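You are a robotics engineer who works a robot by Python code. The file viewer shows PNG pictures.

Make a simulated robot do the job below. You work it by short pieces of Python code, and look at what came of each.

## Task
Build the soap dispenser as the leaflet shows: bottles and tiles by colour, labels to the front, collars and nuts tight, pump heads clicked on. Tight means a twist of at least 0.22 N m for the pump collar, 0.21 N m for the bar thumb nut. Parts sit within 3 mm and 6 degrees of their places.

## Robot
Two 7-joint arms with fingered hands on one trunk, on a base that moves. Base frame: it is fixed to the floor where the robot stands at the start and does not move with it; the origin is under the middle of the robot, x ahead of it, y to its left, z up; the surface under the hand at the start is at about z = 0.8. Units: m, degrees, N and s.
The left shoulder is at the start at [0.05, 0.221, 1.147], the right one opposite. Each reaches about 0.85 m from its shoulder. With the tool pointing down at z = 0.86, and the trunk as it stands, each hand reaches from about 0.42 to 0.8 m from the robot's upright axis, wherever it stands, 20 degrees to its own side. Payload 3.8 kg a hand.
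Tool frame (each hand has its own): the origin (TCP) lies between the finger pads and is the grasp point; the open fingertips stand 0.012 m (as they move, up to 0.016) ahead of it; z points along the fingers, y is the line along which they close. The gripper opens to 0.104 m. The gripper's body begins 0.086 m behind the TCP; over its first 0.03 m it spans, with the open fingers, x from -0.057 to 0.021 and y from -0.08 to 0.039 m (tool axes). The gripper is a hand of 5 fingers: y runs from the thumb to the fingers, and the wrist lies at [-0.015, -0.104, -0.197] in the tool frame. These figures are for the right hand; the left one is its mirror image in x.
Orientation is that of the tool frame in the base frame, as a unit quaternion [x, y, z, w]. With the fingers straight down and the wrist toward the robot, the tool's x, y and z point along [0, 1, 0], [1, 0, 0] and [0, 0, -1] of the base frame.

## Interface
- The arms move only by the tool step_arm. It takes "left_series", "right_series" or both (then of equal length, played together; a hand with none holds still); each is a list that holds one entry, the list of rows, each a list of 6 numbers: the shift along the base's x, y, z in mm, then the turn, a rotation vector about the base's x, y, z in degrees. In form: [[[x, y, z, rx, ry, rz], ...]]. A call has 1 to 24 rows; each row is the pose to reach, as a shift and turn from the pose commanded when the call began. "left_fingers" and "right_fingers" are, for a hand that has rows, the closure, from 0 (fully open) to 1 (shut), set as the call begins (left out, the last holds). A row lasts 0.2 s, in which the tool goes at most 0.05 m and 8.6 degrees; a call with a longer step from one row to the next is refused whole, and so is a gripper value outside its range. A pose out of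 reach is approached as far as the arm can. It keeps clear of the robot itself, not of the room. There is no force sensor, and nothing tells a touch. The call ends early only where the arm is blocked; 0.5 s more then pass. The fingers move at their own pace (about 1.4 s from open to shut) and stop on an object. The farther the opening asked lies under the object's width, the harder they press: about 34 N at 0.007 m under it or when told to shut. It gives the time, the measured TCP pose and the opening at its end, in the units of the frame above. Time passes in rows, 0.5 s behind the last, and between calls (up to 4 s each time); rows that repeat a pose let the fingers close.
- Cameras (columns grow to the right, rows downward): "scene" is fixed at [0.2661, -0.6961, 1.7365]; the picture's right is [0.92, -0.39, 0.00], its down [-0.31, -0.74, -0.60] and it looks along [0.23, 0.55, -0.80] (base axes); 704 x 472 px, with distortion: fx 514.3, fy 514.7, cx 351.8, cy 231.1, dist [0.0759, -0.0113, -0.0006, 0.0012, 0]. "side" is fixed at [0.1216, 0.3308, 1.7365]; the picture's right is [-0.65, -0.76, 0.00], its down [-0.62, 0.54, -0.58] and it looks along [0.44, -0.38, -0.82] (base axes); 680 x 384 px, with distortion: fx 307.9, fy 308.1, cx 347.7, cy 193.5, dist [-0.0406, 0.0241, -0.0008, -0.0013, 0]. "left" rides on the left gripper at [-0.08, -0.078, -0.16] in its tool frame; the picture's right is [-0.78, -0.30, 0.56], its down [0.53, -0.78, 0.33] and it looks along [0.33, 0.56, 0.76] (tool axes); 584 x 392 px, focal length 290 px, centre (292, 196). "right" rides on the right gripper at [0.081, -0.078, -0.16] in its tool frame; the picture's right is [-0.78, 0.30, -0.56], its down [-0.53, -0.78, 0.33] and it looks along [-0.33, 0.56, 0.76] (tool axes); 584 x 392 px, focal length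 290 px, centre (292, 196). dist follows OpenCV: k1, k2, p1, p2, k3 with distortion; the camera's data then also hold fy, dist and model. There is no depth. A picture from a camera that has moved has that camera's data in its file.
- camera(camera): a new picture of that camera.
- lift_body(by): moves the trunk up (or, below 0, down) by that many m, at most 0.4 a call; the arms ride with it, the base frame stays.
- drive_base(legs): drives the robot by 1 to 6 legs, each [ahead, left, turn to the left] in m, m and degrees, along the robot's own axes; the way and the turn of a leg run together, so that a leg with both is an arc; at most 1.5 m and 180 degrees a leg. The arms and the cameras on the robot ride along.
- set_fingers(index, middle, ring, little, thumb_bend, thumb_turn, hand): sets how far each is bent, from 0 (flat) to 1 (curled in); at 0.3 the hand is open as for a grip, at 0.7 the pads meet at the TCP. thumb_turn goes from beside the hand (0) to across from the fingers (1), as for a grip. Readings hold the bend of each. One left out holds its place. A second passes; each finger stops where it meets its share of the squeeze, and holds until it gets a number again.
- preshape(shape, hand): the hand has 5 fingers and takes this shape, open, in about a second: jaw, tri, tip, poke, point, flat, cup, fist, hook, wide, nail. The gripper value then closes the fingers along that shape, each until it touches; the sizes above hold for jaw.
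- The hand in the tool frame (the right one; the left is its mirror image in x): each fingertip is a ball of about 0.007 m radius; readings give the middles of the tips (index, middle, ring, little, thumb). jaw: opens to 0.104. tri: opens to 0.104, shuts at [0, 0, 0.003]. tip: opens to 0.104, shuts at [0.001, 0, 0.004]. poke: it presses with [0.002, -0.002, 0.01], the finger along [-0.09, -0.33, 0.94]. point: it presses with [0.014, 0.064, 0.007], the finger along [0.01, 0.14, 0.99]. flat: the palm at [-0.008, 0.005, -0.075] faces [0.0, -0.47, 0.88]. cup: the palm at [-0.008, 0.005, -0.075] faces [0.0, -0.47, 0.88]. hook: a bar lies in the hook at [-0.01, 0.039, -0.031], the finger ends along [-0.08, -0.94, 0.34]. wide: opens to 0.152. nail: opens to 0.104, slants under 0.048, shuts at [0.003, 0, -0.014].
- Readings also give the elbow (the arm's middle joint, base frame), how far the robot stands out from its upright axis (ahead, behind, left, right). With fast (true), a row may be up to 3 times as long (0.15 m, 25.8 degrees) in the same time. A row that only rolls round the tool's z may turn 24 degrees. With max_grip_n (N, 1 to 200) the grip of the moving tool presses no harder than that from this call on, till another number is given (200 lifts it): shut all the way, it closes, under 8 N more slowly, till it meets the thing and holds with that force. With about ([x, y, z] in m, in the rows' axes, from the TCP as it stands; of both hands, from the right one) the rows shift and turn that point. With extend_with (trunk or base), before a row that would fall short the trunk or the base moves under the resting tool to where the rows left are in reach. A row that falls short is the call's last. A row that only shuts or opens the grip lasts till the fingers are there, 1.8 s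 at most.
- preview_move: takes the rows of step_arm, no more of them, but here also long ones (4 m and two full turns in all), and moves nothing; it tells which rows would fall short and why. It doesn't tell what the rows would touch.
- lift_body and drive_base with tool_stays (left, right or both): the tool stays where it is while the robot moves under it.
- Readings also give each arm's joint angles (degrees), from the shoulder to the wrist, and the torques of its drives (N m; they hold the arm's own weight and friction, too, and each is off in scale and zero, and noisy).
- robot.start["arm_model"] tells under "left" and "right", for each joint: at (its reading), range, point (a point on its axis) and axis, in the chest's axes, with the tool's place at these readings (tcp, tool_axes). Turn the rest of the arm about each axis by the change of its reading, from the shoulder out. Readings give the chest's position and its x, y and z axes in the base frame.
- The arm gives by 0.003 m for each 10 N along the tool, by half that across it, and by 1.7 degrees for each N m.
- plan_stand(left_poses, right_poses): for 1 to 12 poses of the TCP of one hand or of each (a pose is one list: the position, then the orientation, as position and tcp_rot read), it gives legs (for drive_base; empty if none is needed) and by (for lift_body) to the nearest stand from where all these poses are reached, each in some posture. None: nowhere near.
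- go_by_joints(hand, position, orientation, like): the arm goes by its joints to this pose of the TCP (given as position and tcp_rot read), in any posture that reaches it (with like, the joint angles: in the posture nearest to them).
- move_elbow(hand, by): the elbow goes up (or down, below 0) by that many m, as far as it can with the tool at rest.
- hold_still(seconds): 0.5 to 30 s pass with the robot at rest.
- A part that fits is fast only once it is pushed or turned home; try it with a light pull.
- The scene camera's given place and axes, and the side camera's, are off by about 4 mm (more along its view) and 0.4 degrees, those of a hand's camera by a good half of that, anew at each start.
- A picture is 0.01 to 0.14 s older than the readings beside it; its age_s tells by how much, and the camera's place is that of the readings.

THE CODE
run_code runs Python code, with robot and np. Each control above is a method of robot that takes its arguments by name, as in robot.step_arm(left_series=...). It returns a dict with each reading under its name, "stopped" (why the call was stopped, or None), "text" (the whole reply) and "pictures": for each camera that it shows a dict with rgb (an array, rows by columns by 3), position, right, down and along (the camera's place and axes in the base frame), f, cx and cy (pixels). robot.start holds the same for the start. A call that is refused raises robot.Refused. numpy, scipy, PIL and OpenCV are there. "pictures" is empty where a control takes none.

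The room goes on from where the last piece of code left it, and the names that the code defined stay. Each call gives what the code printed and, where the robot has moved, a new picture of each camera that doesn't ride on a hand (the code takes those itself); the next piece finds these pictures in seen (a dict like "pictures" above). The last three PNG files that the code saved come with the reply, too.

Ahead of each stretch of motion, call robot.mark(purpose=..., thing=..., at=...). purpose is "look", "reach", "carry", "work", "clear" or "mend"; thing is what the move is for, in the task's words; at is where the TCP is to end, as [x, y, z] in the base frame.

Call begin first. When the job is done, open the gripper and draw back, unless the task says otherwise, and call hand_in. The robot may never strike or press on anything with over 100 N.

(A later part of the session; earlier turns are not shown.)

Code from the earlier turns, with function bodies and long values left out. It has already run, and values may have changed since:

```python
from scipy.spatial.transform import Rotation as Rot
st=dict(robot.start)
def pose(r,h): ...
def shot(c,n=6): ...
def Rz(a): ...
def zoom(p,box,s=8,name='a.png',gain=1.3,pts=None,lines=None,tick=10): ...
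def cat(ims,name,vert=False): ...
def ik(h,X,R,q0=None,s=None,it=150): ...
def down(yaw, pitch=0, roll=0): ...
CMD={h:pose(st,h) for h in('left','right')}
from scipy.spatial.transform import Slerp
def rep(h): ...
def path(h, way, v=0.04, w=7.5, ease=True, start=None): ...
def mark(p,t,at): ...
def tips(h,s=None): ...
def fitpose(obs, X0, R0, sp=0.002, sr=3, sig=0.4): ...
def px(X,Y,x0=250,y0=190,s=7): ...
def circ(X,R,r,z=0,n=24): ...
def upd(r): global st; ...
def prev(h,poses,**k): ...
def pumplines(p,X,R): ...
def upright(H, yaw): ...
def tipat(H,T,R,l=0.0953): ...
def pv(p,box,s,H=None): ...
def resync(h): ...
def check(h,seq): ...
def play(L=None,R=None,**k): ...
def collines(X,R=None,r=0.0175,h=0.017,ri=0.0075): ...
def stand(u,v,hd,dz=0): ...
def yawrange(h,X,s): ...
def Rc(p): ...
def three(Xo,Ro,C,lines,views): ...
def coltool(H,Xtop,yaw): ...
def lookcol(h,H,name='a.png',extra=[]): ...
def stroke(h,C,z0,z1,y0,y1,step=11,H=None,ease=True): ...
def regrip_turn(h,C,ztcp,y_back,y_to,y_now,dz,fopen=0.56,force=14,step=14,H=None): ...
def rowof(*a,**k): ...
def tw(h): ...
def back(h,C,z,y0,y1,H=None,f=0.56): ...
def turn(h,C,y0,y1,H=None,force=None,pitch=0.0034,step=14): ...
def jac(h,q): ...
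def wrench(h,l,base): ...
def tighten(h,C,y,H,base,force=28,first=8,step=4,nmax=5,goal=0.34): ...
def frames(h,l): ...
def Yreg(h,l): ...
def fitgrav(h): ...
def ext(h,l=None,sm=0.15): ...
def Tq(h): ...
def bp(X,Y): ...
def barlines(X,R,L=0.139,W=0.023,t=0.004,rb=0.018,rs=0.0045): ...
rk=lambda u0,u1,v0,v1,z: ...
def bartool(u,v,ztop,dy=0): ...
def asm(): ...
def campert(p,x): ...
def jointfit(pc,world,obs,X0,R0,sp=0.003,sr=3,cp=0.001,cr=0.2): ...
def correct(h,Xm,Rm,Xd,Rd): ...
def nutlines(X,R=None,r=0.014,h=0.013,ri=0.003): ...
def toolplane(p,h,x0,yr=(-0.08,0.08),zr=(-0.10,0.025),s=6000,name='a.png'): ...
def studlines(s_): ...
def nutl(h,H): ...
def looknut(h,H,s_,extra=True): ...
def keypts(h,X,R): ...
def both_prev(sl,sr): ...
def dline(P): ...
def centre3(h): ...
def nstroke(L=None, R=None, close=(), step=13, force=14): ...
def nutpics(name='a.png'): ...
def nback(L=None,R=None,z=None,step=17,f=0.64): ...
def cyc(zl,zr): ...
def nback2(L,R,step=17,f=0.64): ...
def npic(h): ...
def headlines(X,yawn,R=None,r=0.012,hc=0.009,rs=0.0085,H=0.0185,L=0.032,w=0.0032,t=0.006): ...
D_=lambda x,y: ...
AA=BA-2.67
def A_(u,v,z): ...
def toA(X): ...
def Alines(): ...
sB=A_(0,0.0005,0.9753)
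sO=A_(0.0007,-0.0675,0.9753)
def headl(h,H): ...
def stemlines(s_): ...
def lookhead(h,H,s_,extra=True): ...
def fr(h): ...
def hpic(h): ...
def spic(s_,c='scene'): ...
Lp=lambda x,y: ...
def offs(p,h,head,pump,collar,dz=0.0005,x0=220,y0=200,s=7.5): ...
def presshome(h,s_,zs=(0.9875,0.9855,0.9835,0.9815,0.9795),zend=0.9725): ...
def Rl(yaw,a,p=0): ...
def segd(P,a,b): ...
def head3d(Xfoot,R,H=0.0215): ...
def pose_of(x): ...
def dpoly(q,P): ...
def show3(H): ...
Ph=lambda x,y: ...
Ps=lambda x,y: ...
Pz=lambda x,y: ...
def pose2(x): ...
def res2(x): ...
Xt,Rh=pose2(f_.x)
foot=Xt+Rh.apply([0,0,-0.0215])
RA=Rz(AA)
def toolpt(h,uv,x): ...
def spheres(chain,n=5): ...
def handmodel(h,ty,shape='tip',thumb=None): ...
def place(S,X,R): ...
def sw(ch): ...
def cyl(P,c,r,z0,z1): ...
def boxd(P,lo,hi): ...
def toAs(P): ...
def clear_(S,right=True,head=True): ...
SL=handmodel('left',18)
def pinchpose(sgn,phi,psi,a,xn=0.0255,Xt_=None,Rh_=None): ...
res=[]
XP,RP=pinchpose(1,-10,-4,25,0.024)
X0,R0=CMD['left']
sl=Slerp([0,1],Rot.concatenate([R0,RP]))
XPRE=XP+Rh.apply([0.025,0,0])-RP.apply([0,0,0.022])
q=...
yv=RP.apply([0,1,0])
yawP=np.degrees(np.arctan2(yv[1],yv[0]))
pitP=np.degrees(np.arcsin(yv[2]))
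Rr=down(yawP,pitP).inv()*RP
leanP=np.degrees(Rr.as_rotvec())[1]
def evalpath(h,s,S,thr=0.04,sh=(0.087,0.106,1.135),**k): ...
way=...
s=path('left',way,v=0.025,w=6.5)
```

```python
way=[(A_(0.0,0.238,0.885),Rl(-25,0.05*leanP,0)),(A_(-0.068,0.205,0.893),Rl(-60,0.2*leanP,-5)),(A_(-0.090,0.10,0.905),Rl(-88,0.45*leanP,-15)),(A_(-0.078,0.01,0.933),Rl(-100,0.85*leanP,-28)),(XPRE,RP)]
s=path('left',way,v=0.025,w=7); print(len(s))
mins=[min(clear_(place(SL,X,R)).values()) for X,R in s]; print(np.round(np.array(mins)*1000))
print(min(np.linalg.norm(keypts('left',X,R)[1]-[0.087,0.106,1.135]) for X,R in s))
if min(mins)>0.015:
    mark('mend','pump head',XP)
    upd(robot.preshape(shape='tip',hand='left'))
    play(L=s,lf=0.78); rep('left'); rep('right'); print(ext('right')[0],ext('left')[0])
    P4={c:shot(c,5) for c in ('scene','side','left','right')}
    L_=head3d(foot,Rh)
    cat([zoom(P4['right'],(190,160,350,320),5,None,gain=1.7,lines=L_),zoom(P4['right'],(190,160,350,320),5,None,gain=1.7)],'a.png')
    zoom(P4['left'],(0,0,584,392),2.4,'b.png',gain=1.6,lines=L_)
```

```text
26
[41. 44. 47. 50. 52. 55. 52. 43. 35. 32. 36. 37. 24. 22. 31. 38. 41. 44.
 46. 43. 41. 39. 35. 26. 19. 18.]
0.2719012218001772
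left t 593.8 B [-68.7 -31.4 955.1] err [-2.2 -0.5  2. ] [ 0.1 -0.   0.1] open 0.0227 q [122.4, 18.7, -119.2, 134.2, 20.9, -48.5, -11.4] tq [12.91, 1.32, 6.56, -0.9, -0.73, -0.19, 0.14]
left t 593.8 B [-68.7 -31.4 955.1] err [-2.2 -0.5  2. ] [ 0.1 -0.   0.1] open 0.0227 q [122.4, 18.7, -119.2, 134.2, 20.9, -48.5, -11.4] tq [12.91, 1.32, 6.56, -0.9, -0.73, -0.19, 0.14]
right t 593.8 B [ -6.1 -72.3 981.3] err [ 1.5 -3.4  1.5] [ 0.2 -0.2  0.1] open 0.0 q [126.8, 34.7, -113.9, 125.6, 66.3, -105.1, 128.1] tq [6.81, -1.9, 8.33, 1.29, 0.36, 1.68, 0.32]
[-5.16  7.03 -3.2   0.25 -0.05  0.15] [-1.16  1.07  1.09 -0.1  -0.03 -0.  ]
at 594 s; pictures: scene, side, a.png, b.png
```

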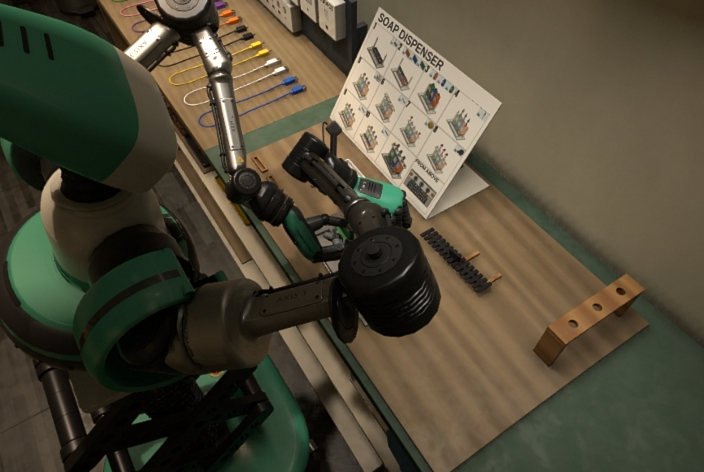

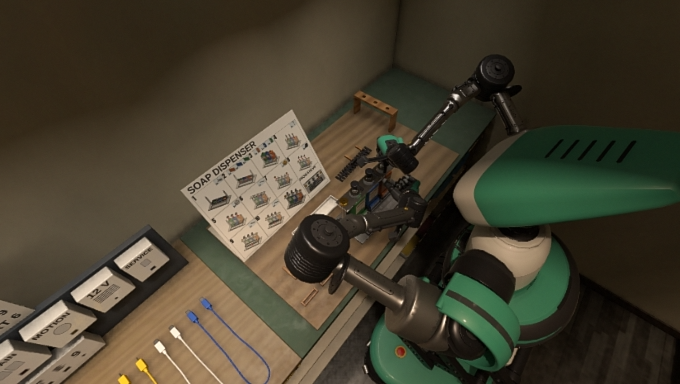

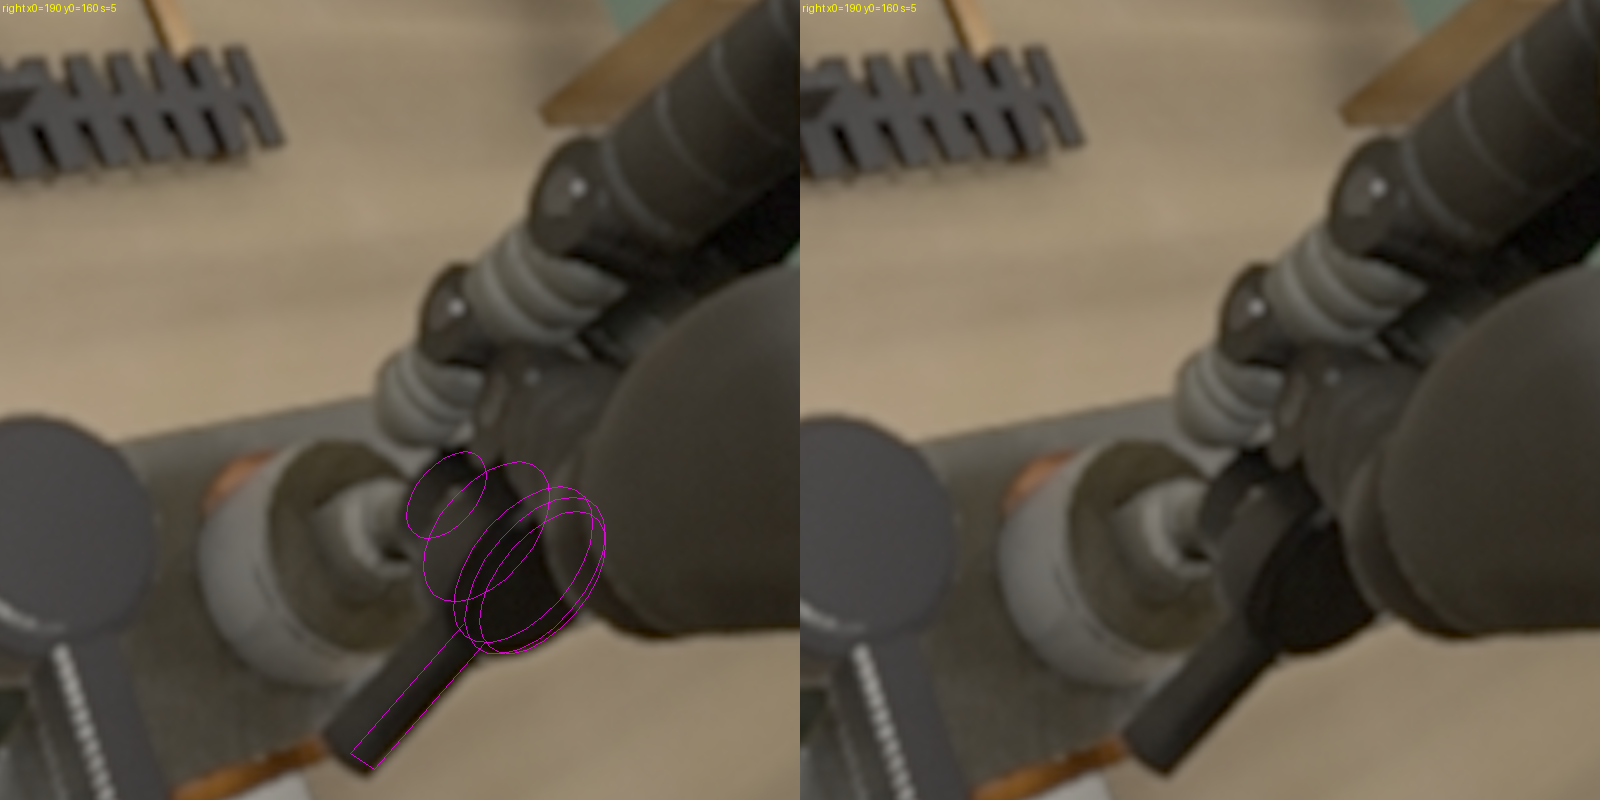

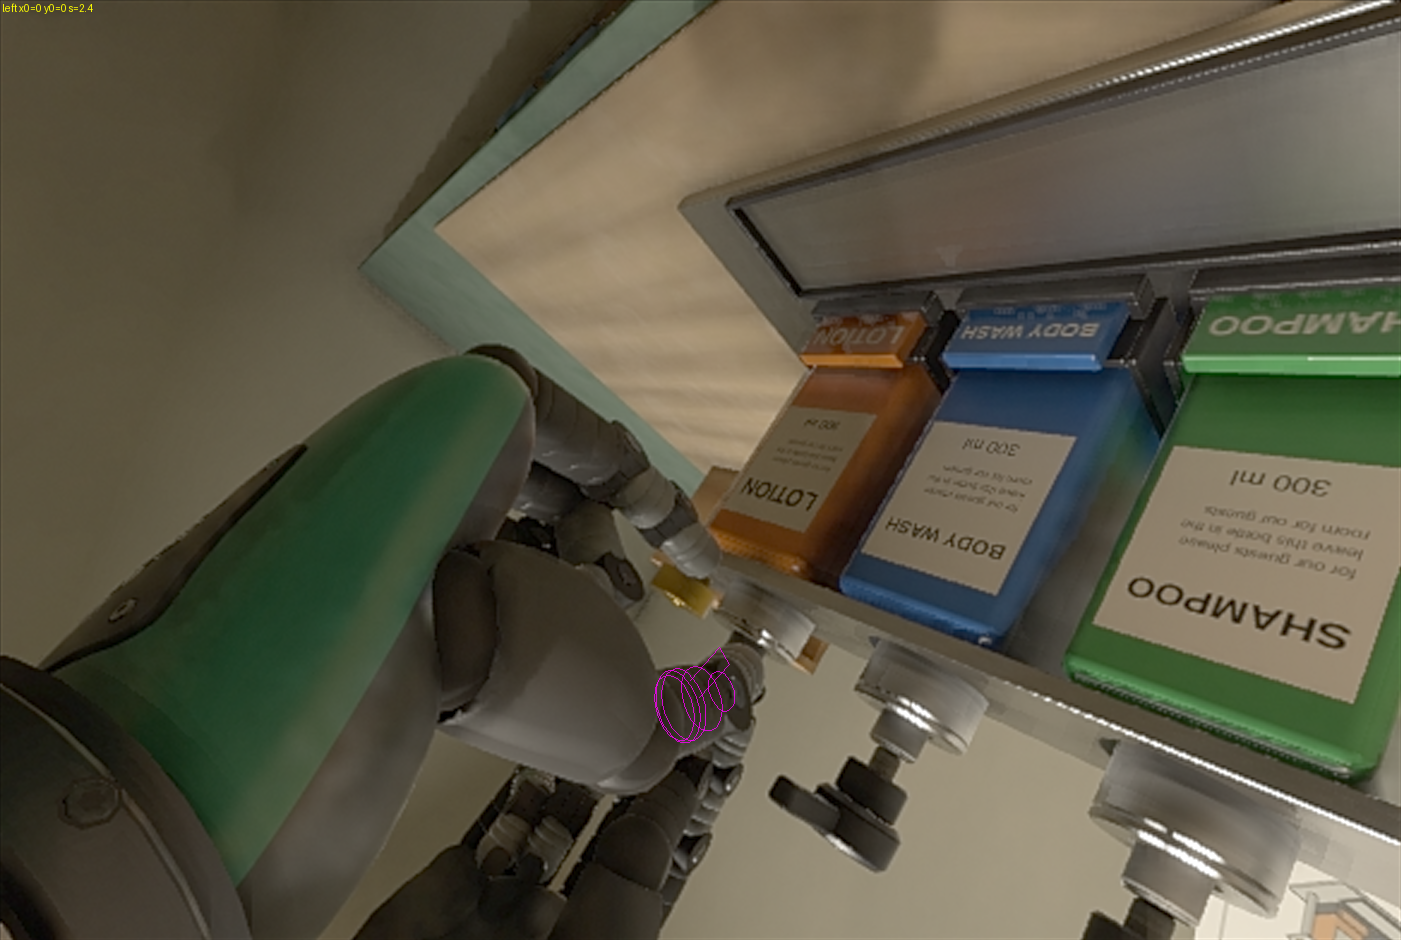

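```python
def head3(Xt_,R):
    out=[circ(Xt_,R,0.012,0),circ(Xt_,R,0.012,-0.0065),circ(Xt_,R,0.0085,-0.0065),circ(Xt_,R,0.0085,-0.0205)]
    for z in (-0.0015,-0.0075): out.append([Xt_+R.apply(p) for p in ([0.011,0.0032,z],[0.032,0.0032,z],[0.032,-0.0032,z],[0.011,-0.0032,z])])
    return out
Lb=head3(np.r_[sB[:2],0.986],Rz(AA+180))+stemlines(sB)+stemlines(sO)
cat([zoom(P4['left'],(300,260,420,380),6.6,None,gain=1.7,lines=Lb),zoom(P4['left'],(300,260,420,380),6.6,None,gain=1.7)],'a.png')
cat([zoom(P4['right'],(140,220,320,350),4.4,None,gain=1.7,lines=Lb+head3(Xt,Rh)),zoom(P4['right'],(140,220,320,350),4.4,None,gain=1.7)],'b.png')
```

```text
at 594 s; pictures: a.png, b.png
```

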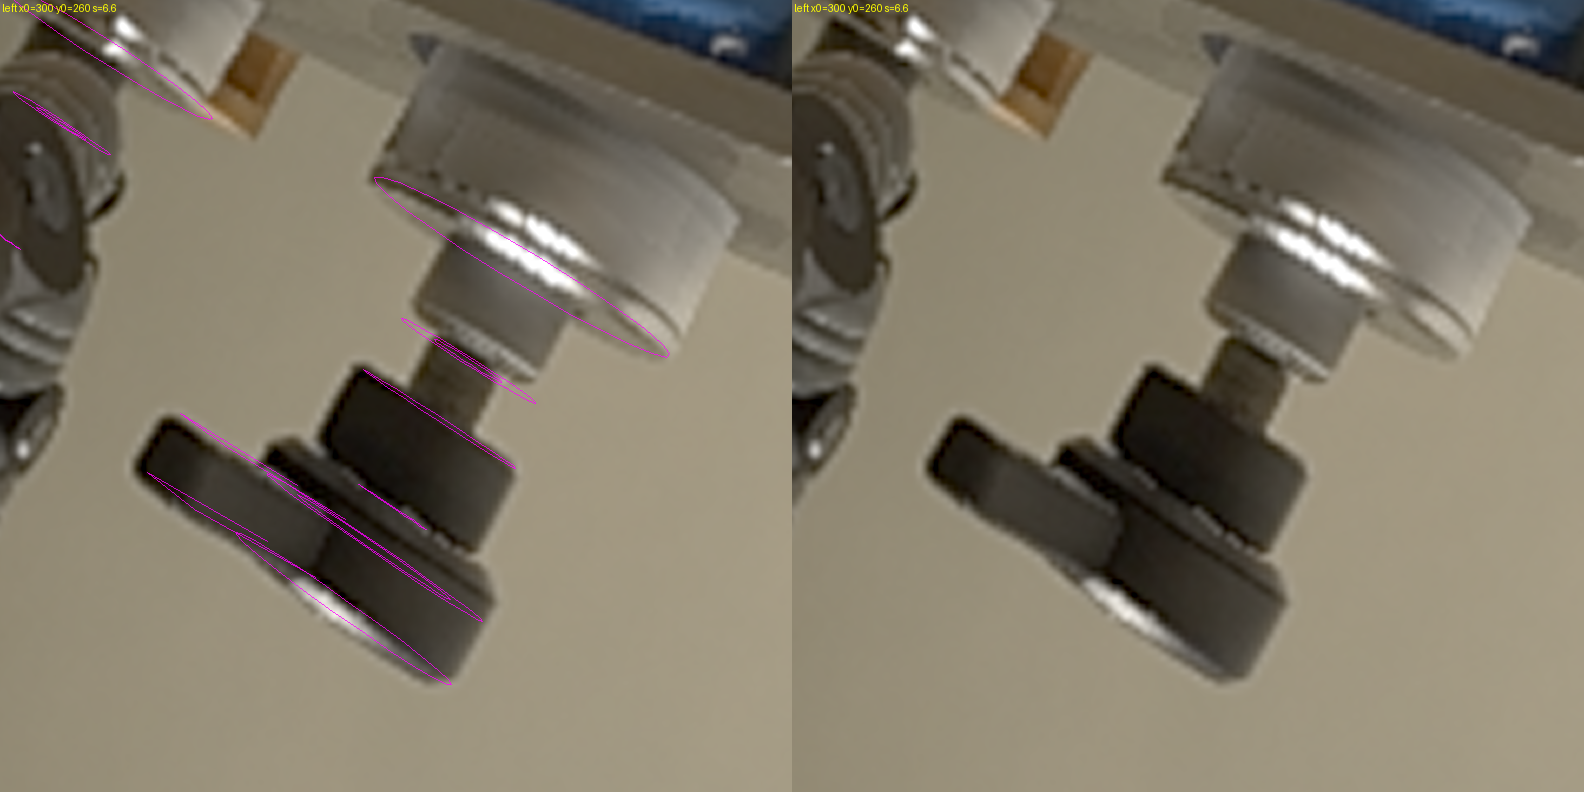

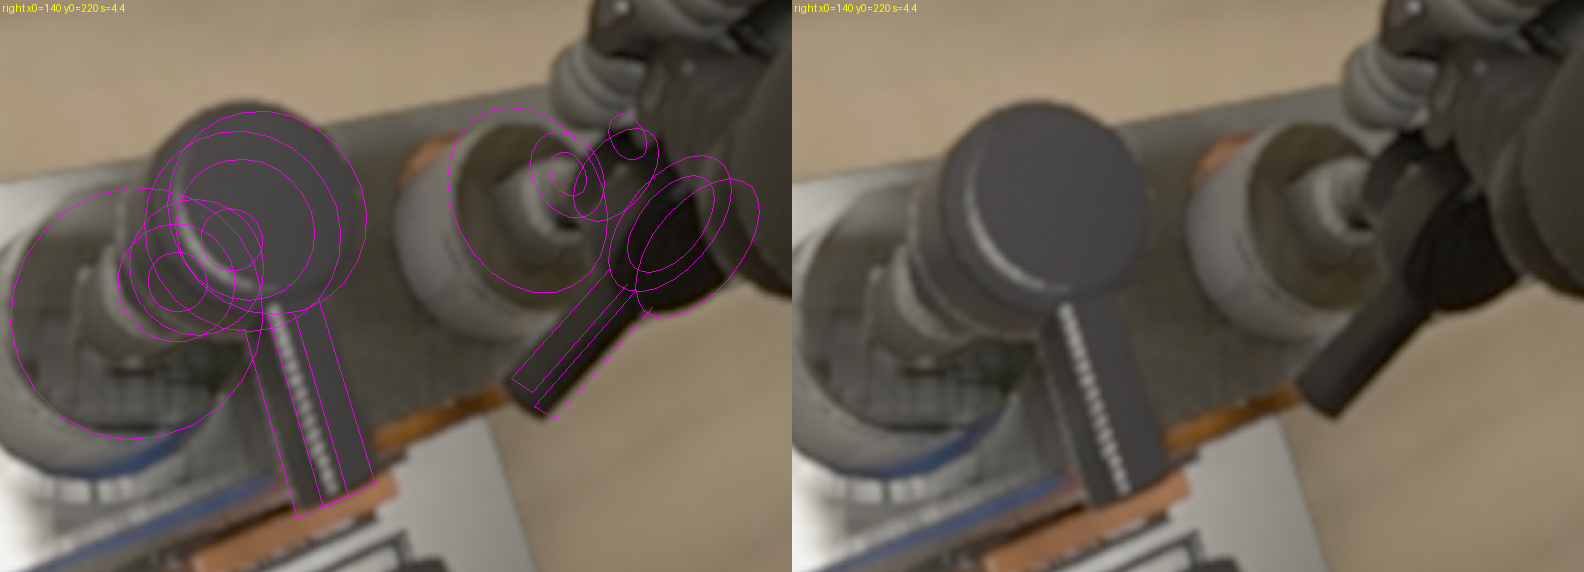

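```python
XP=XP+Rh.apply([0,0,0.001])
X1=XP-RP.apply([0,0,0.016])
s=path('left',[(X1,RP)],v=0.008); print([round(min(clear_(place(SL,X,R)).values())*1000) for X,R in s])
play(L=s); rep('right'); print(ext('right')[0],ext('left')[0])
def two(L_,extra=None):
    global P4
    P4={c:shot(c,5) for c in ('left','right')}
    cat([zoom(P4['right'],(210,220,350,360),5.6,None,gain=1.9,lines=L_,pts=tips('left')[[0,4]]),zoom(P4['right'],(210,220,350,360),5.6,None,gain=1.9)],'a.png')
    cat([zoom(P4['left'],(255,215,345,305),8.8,None,gain=1.9,lines=L_,pts=tips('left')[[0,4]]),zoom(P4['left'],(255,215,345,305),8.8,None,gain=1.9)],'b.png')
two(head3(Xt,Rh))
```

```text
[16, 14, 14, 14, 15]
left t 595.1 B [-50.2 -49.3 969.7] err [1.5 0.2 1.2] [ 0.1 -0.   0.1] open 0.0227 q [124.1, 16.4, -117.3, 129.6, 25.7, -45.5, -13.2] tq [13.33, 1.12, 6.7, -1.68, -0.64, -0.08, 0.11]
right t 595.1 B [ -6.1 -72.3 981.3] err [ 1.5 -3.4  1.5] [ 0.2 -0.2  0.1] open 0.0 q [126.8, 34.7, -113.9, 125.6, 66.3, -105.1, 128.1] tq [6.82, -1.94, 8.32, 1.31, 0.34, 1.7, 0.32]
[-5.1   7.06 -3.26  0.25 -0.06  0.16] [-0.3  -0.11  0.13 -0.02 -0.03  0.04]
at 595 s; pictures: scene, side, a.png, b.png
```

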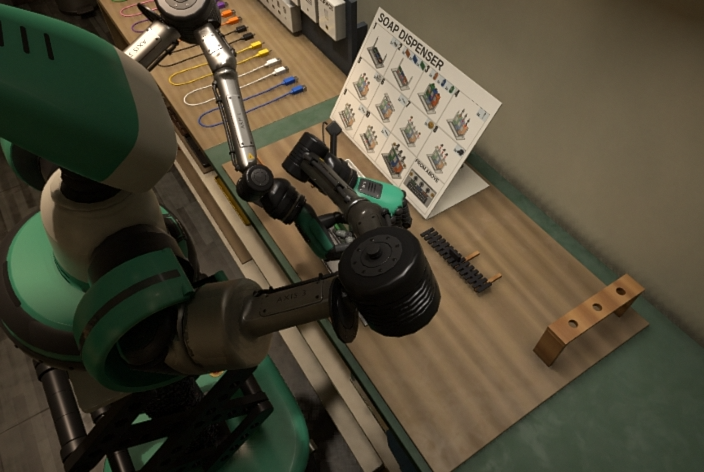

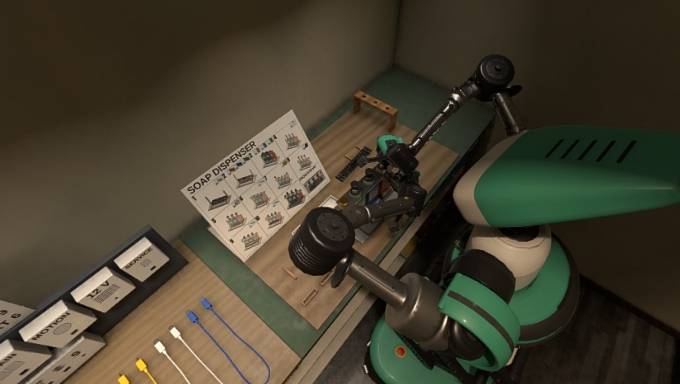

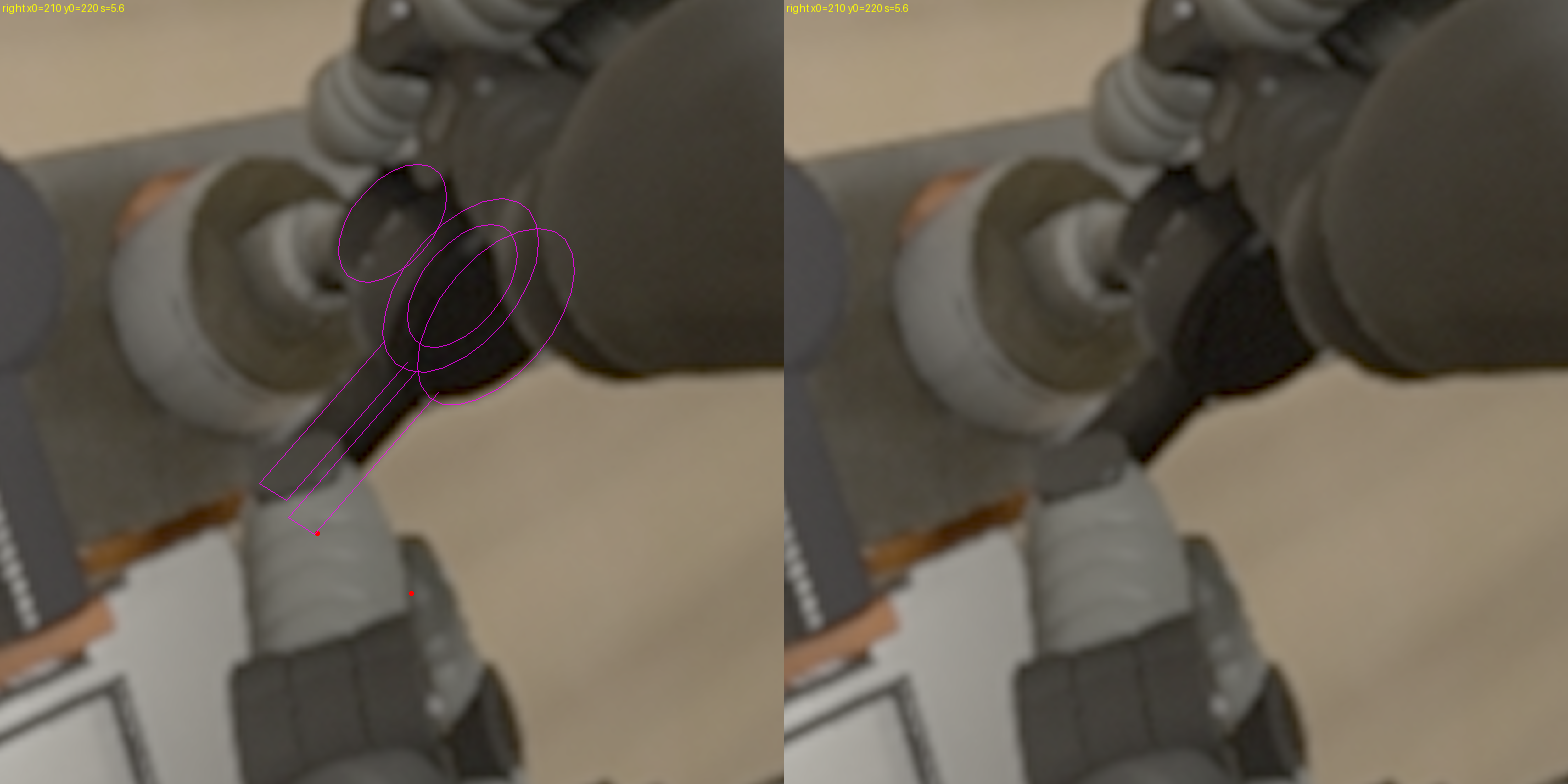

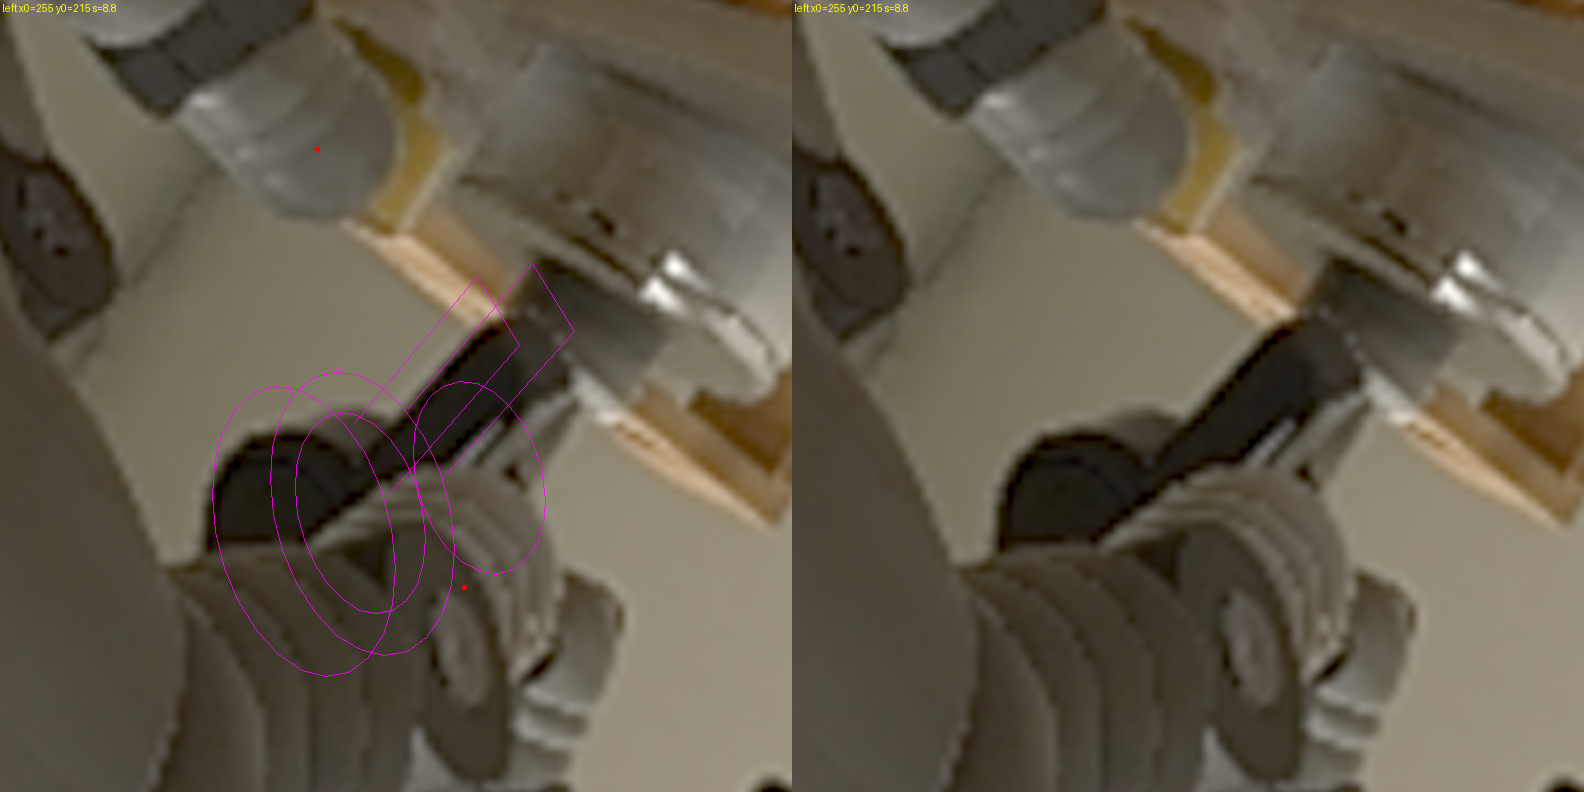

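```python
def head3(Xt_,R):
    out=[circ(Xt_,R,0.0115,0),circ(Xt_,R,0.012,-0.0095),circ(Xt_,R,0.0085,-0.0118),circ(Xt_,R,0.0085,-0.0203)]
    for z in (-0.0007,-0.0067): out.append([Xt_+R.apply(p) for p in ([0.011,0.0035,z],[0.032,0.0035,z],[0.032,-0.0035,z],[0.011,-0.0035,z])])
    return out
pl,pr=P4['left'],P4['right']
obs=[(pl,[0.032,0,-0.0037],px(537,350,255,215,8.8)),(pl,[0,0,0],px(298,572,255,215,8.8)),
     (pr,[0.032,0,-0.0037],px(345,762,190,160,5)),(pr,[0,0,0],px(522,578,190,160,5)),(pr,[0,0,-0.0203],px(442,500,190,160,5))]
Xt2,Rh2=fitpose(obs,Xt,Rh,sp=0.005,sr=8,sig=0.8)
print(toA(Xt2),toA(Xt2+Rh2.apply([0.024,0,-0.0037])),toA(Xt2+Rh2.apply([0,0,-0.0203])))
XL,RL_=pose(st,'left'); print('nozzle grip pt in left tool',RL_.inv().apply(Xt2+Rh2.apply([0.024,0,-0.0037])-XL), 'axes',(RL_.inv()*Rh2).as_matrix().T.round(2))
L_=head3(Xt2,Rh2)
cat([zoom(pr,(210,220,350,360),5.6,None,gain=1.9,lines=L_),zoom(pl,(255,215,345,305),8.8,None,gain=1.9,lines=L_)],'a.png')
print(np.round(np.array(st['left_fingertips'])*1000,1))
```

```text
fit [ 0.9 -4.2  1.1] [ 2.4 -0.8 -0.4] res px [ 0.2 -0.1  2.3  0.   0.1 -0.   2.3  0.5 -0.2  0.1]
[-0.0192 -0.0614  0.9849] [-0.0269 -0.0464  0.9674] [-0.0038 -0.0636  0.9719]
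nozzle grip pt in left tool [-0.0012 -0.0033  0.0156] axes [[-0.9   0.06 -0.43]
 [ 0.15  0.97 -0.17]
 [ 0.41 -0.22 -0.89]]
[[ -0.1  17.7   4.3]
 [  8.5  -3.5 -46.5]
 [ 25.4  -7.1 -55.1]
 [ 35.6  -8.3 -61. ]
 [ -0.5 -19.4   2.9]]
at 595 s; pictures: a.png
```

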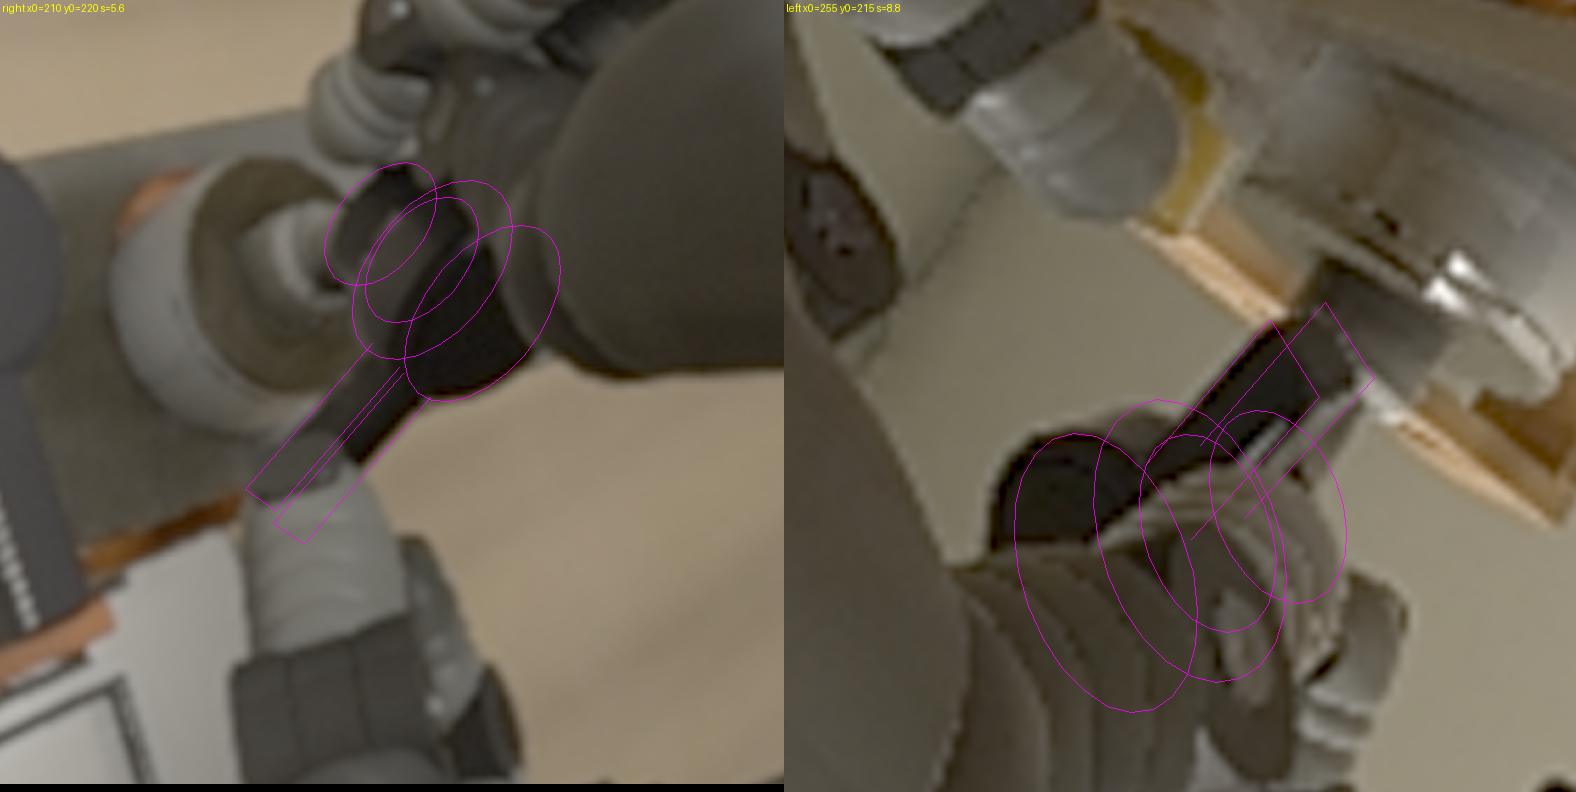

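```python
Xt,Rh=Xt2,Rh2
G=Xt+Rh.apply([0.0225,0,-0.0037])
XL,RL_=pose(st,'left')
dX=G-(XL+RL_.apply([-0.0003,-0.0008,0.0028])); print(dX)
X2=CMD['left'][0]+dX
Xm=CMD['left'][0]+RL_.apply(RL_.inv().apply(dX)*[1,1,0.3])
s=path('left',[(Xm,RP),(X2,RP)],v=0.005); print([{k:round(v*1000) for k,v in clear_(place(SL,X+XL-CMD['left'][0],R)).items() if v<0.012} for X,R in s])
play(L=s); rep('right'); print(ext('right')[0],ext('left')[0])
two(head3(Xt,Rh))
XL,RL_=pose(st,'left'); print('grip pt in left tool',RL_.inv().apply(G-XL))
```

```text
[ 0.0136  0.0001 -0.001 ]
[{}, {'heads': 11}, {'heads': 10, 'body': 10}, {'heads': 9, 'body': 9}, {'collar': 12, 'heads': 8, 'body': 9}]
left t 596.4 B [-38.2 -50.9 966.9] err [-0.   0.6 -0.6] [ 0.1  0.  -0. ] open 0.0227 q [123.9, 16.4, -117.7, 127.4, 25.9, -43.4, -14.2] tq [13.17, 1.83, 6.89, -2.02, -0.73, -0.03, 0.04]
right t 596.4 B [ -6.1 -72.2 981.3] err [ 1.5 -3.3  1.5] [ 0.2 -0.2  0.1] open 0.0 q [126.8, 34.7, -113.9, 125.6, 66.3, -105.1, 128.1] tq [6.8, -2.01, 8.42, 1.22, 0.35, 1.66, 0.31]
[-5.15  7.17 -3.07  0.22 -0.04  0.13] [ 0.56  0.39  0.34 -0.09  0.01 -0.19]
grip pt in left tool [ 0.0015 -0.0019  0.0039]
at 596 s; pictures: scene, side, a.png, b.png
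```

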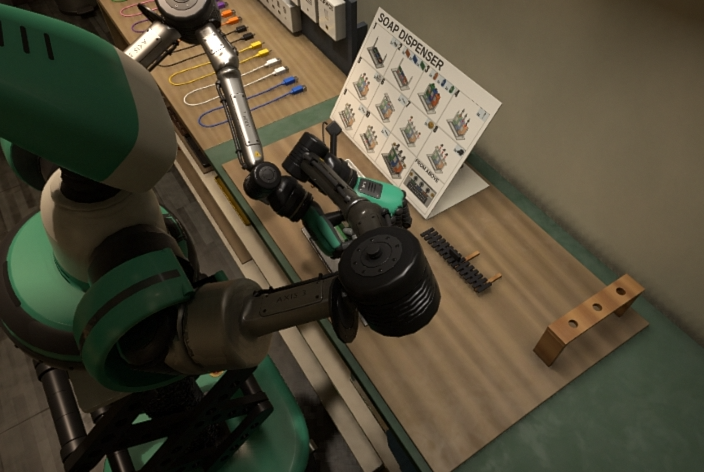

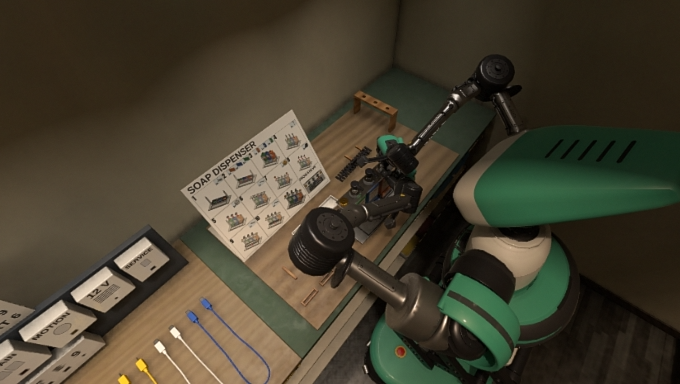

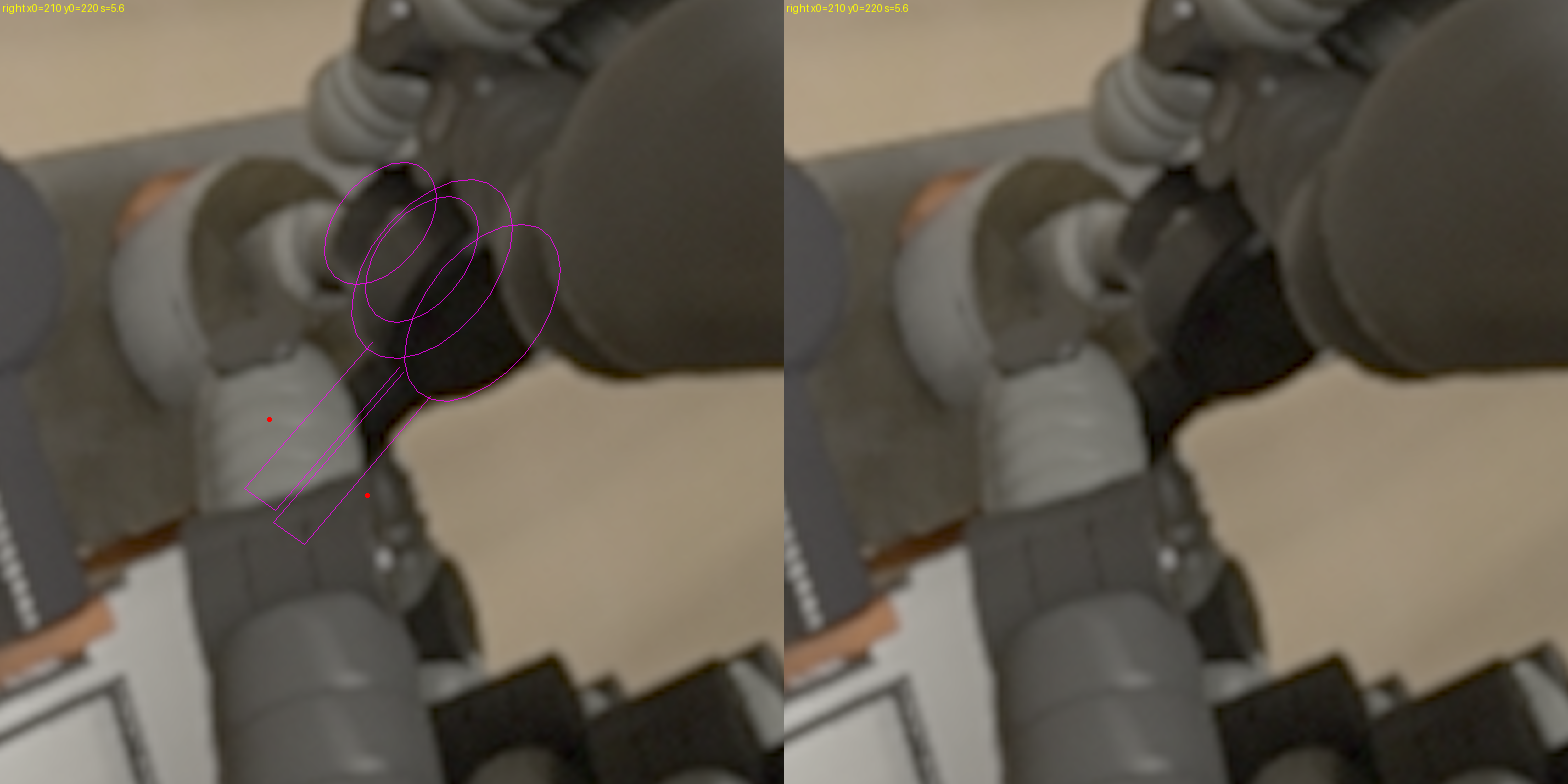

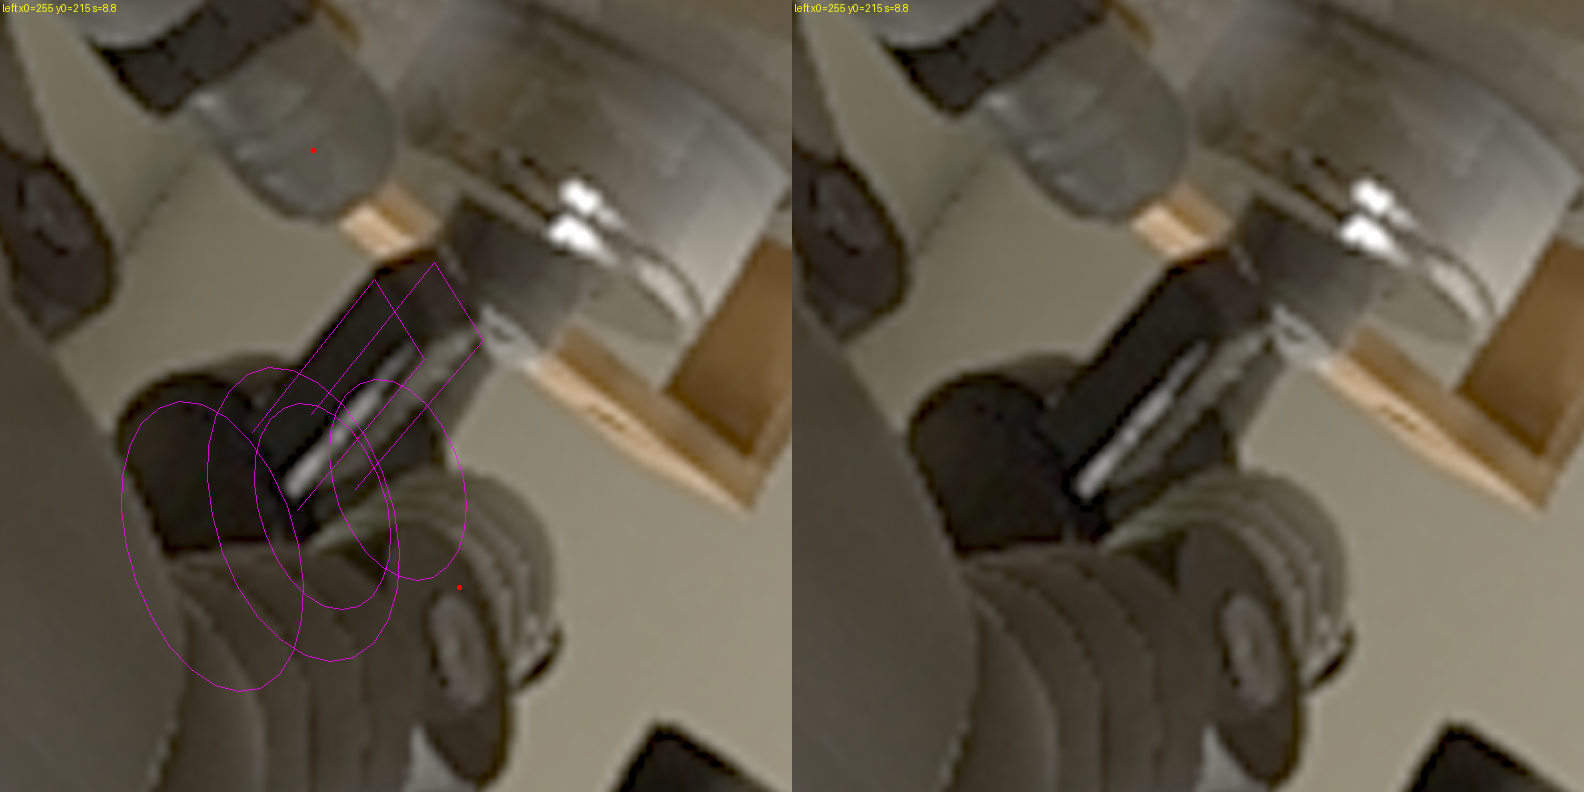

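```python
X3=CMD['left'][0]-Rh.apply([0.0022,0,0])+RP.apply([0,-0.0003,0.0003])
play(L=[(X3,RP)]*2)
play(L=[(X3,RP)]*3,lf=1.0,max_grip_n=14); rep('right'); print(ext('right')[0],ext('left')[0])
print(np.round(np.array(st['left_fingertips'])*1000,1)[[0,4]])
two(head3(Xt,Rh))
```

```text
left t 597.1 B [-36.6 -52.5 968.9] err [ 0.4  0.5 -0.1] [0.  0.  0.1] open 0.0227 q [123.9, 16.1, -117.6, 126.9, 26.3, -43.2, -14.3] tq [14.18, 1.4, 7.11, -1.96, -0.52, -0.05, 0.06]
left t 598.8 B [-36.8 -52.9 968.9] err [ 0.3  0.  -0.1] [ 0.1  0.  -0. ] open 0.0017 q [123.9, 16.1, -117.6, 126.9, 26.3, -43.1, -14.3] tq [14.1, 2.13, 6.71, -2.25, -0.56, -0.34, 0.05]
right t 598.8 B [ -6.3 -72.6 980.9] err [ 1.4 -3.7  1.1] [ 0.2 -0.2  0.1] open 0.0 q [126.8, 34.7, -113.9, 125.7, 66.2, -105.1, 128.1] tq [7.04, -1.67, 8.77, 1.25, 0.22, 1.73, 0.34]
[-5.11  7.45 -2.36  0.27 -0.04  0.17] [-0.03  2.09  1.28 -0.02  0.04 -0.11]
[[ -1.3   5.5   4.1]
 [  0.6 -11.6   2.8]]
at 599 s; pictures: scene, side, a.png, b.png
```

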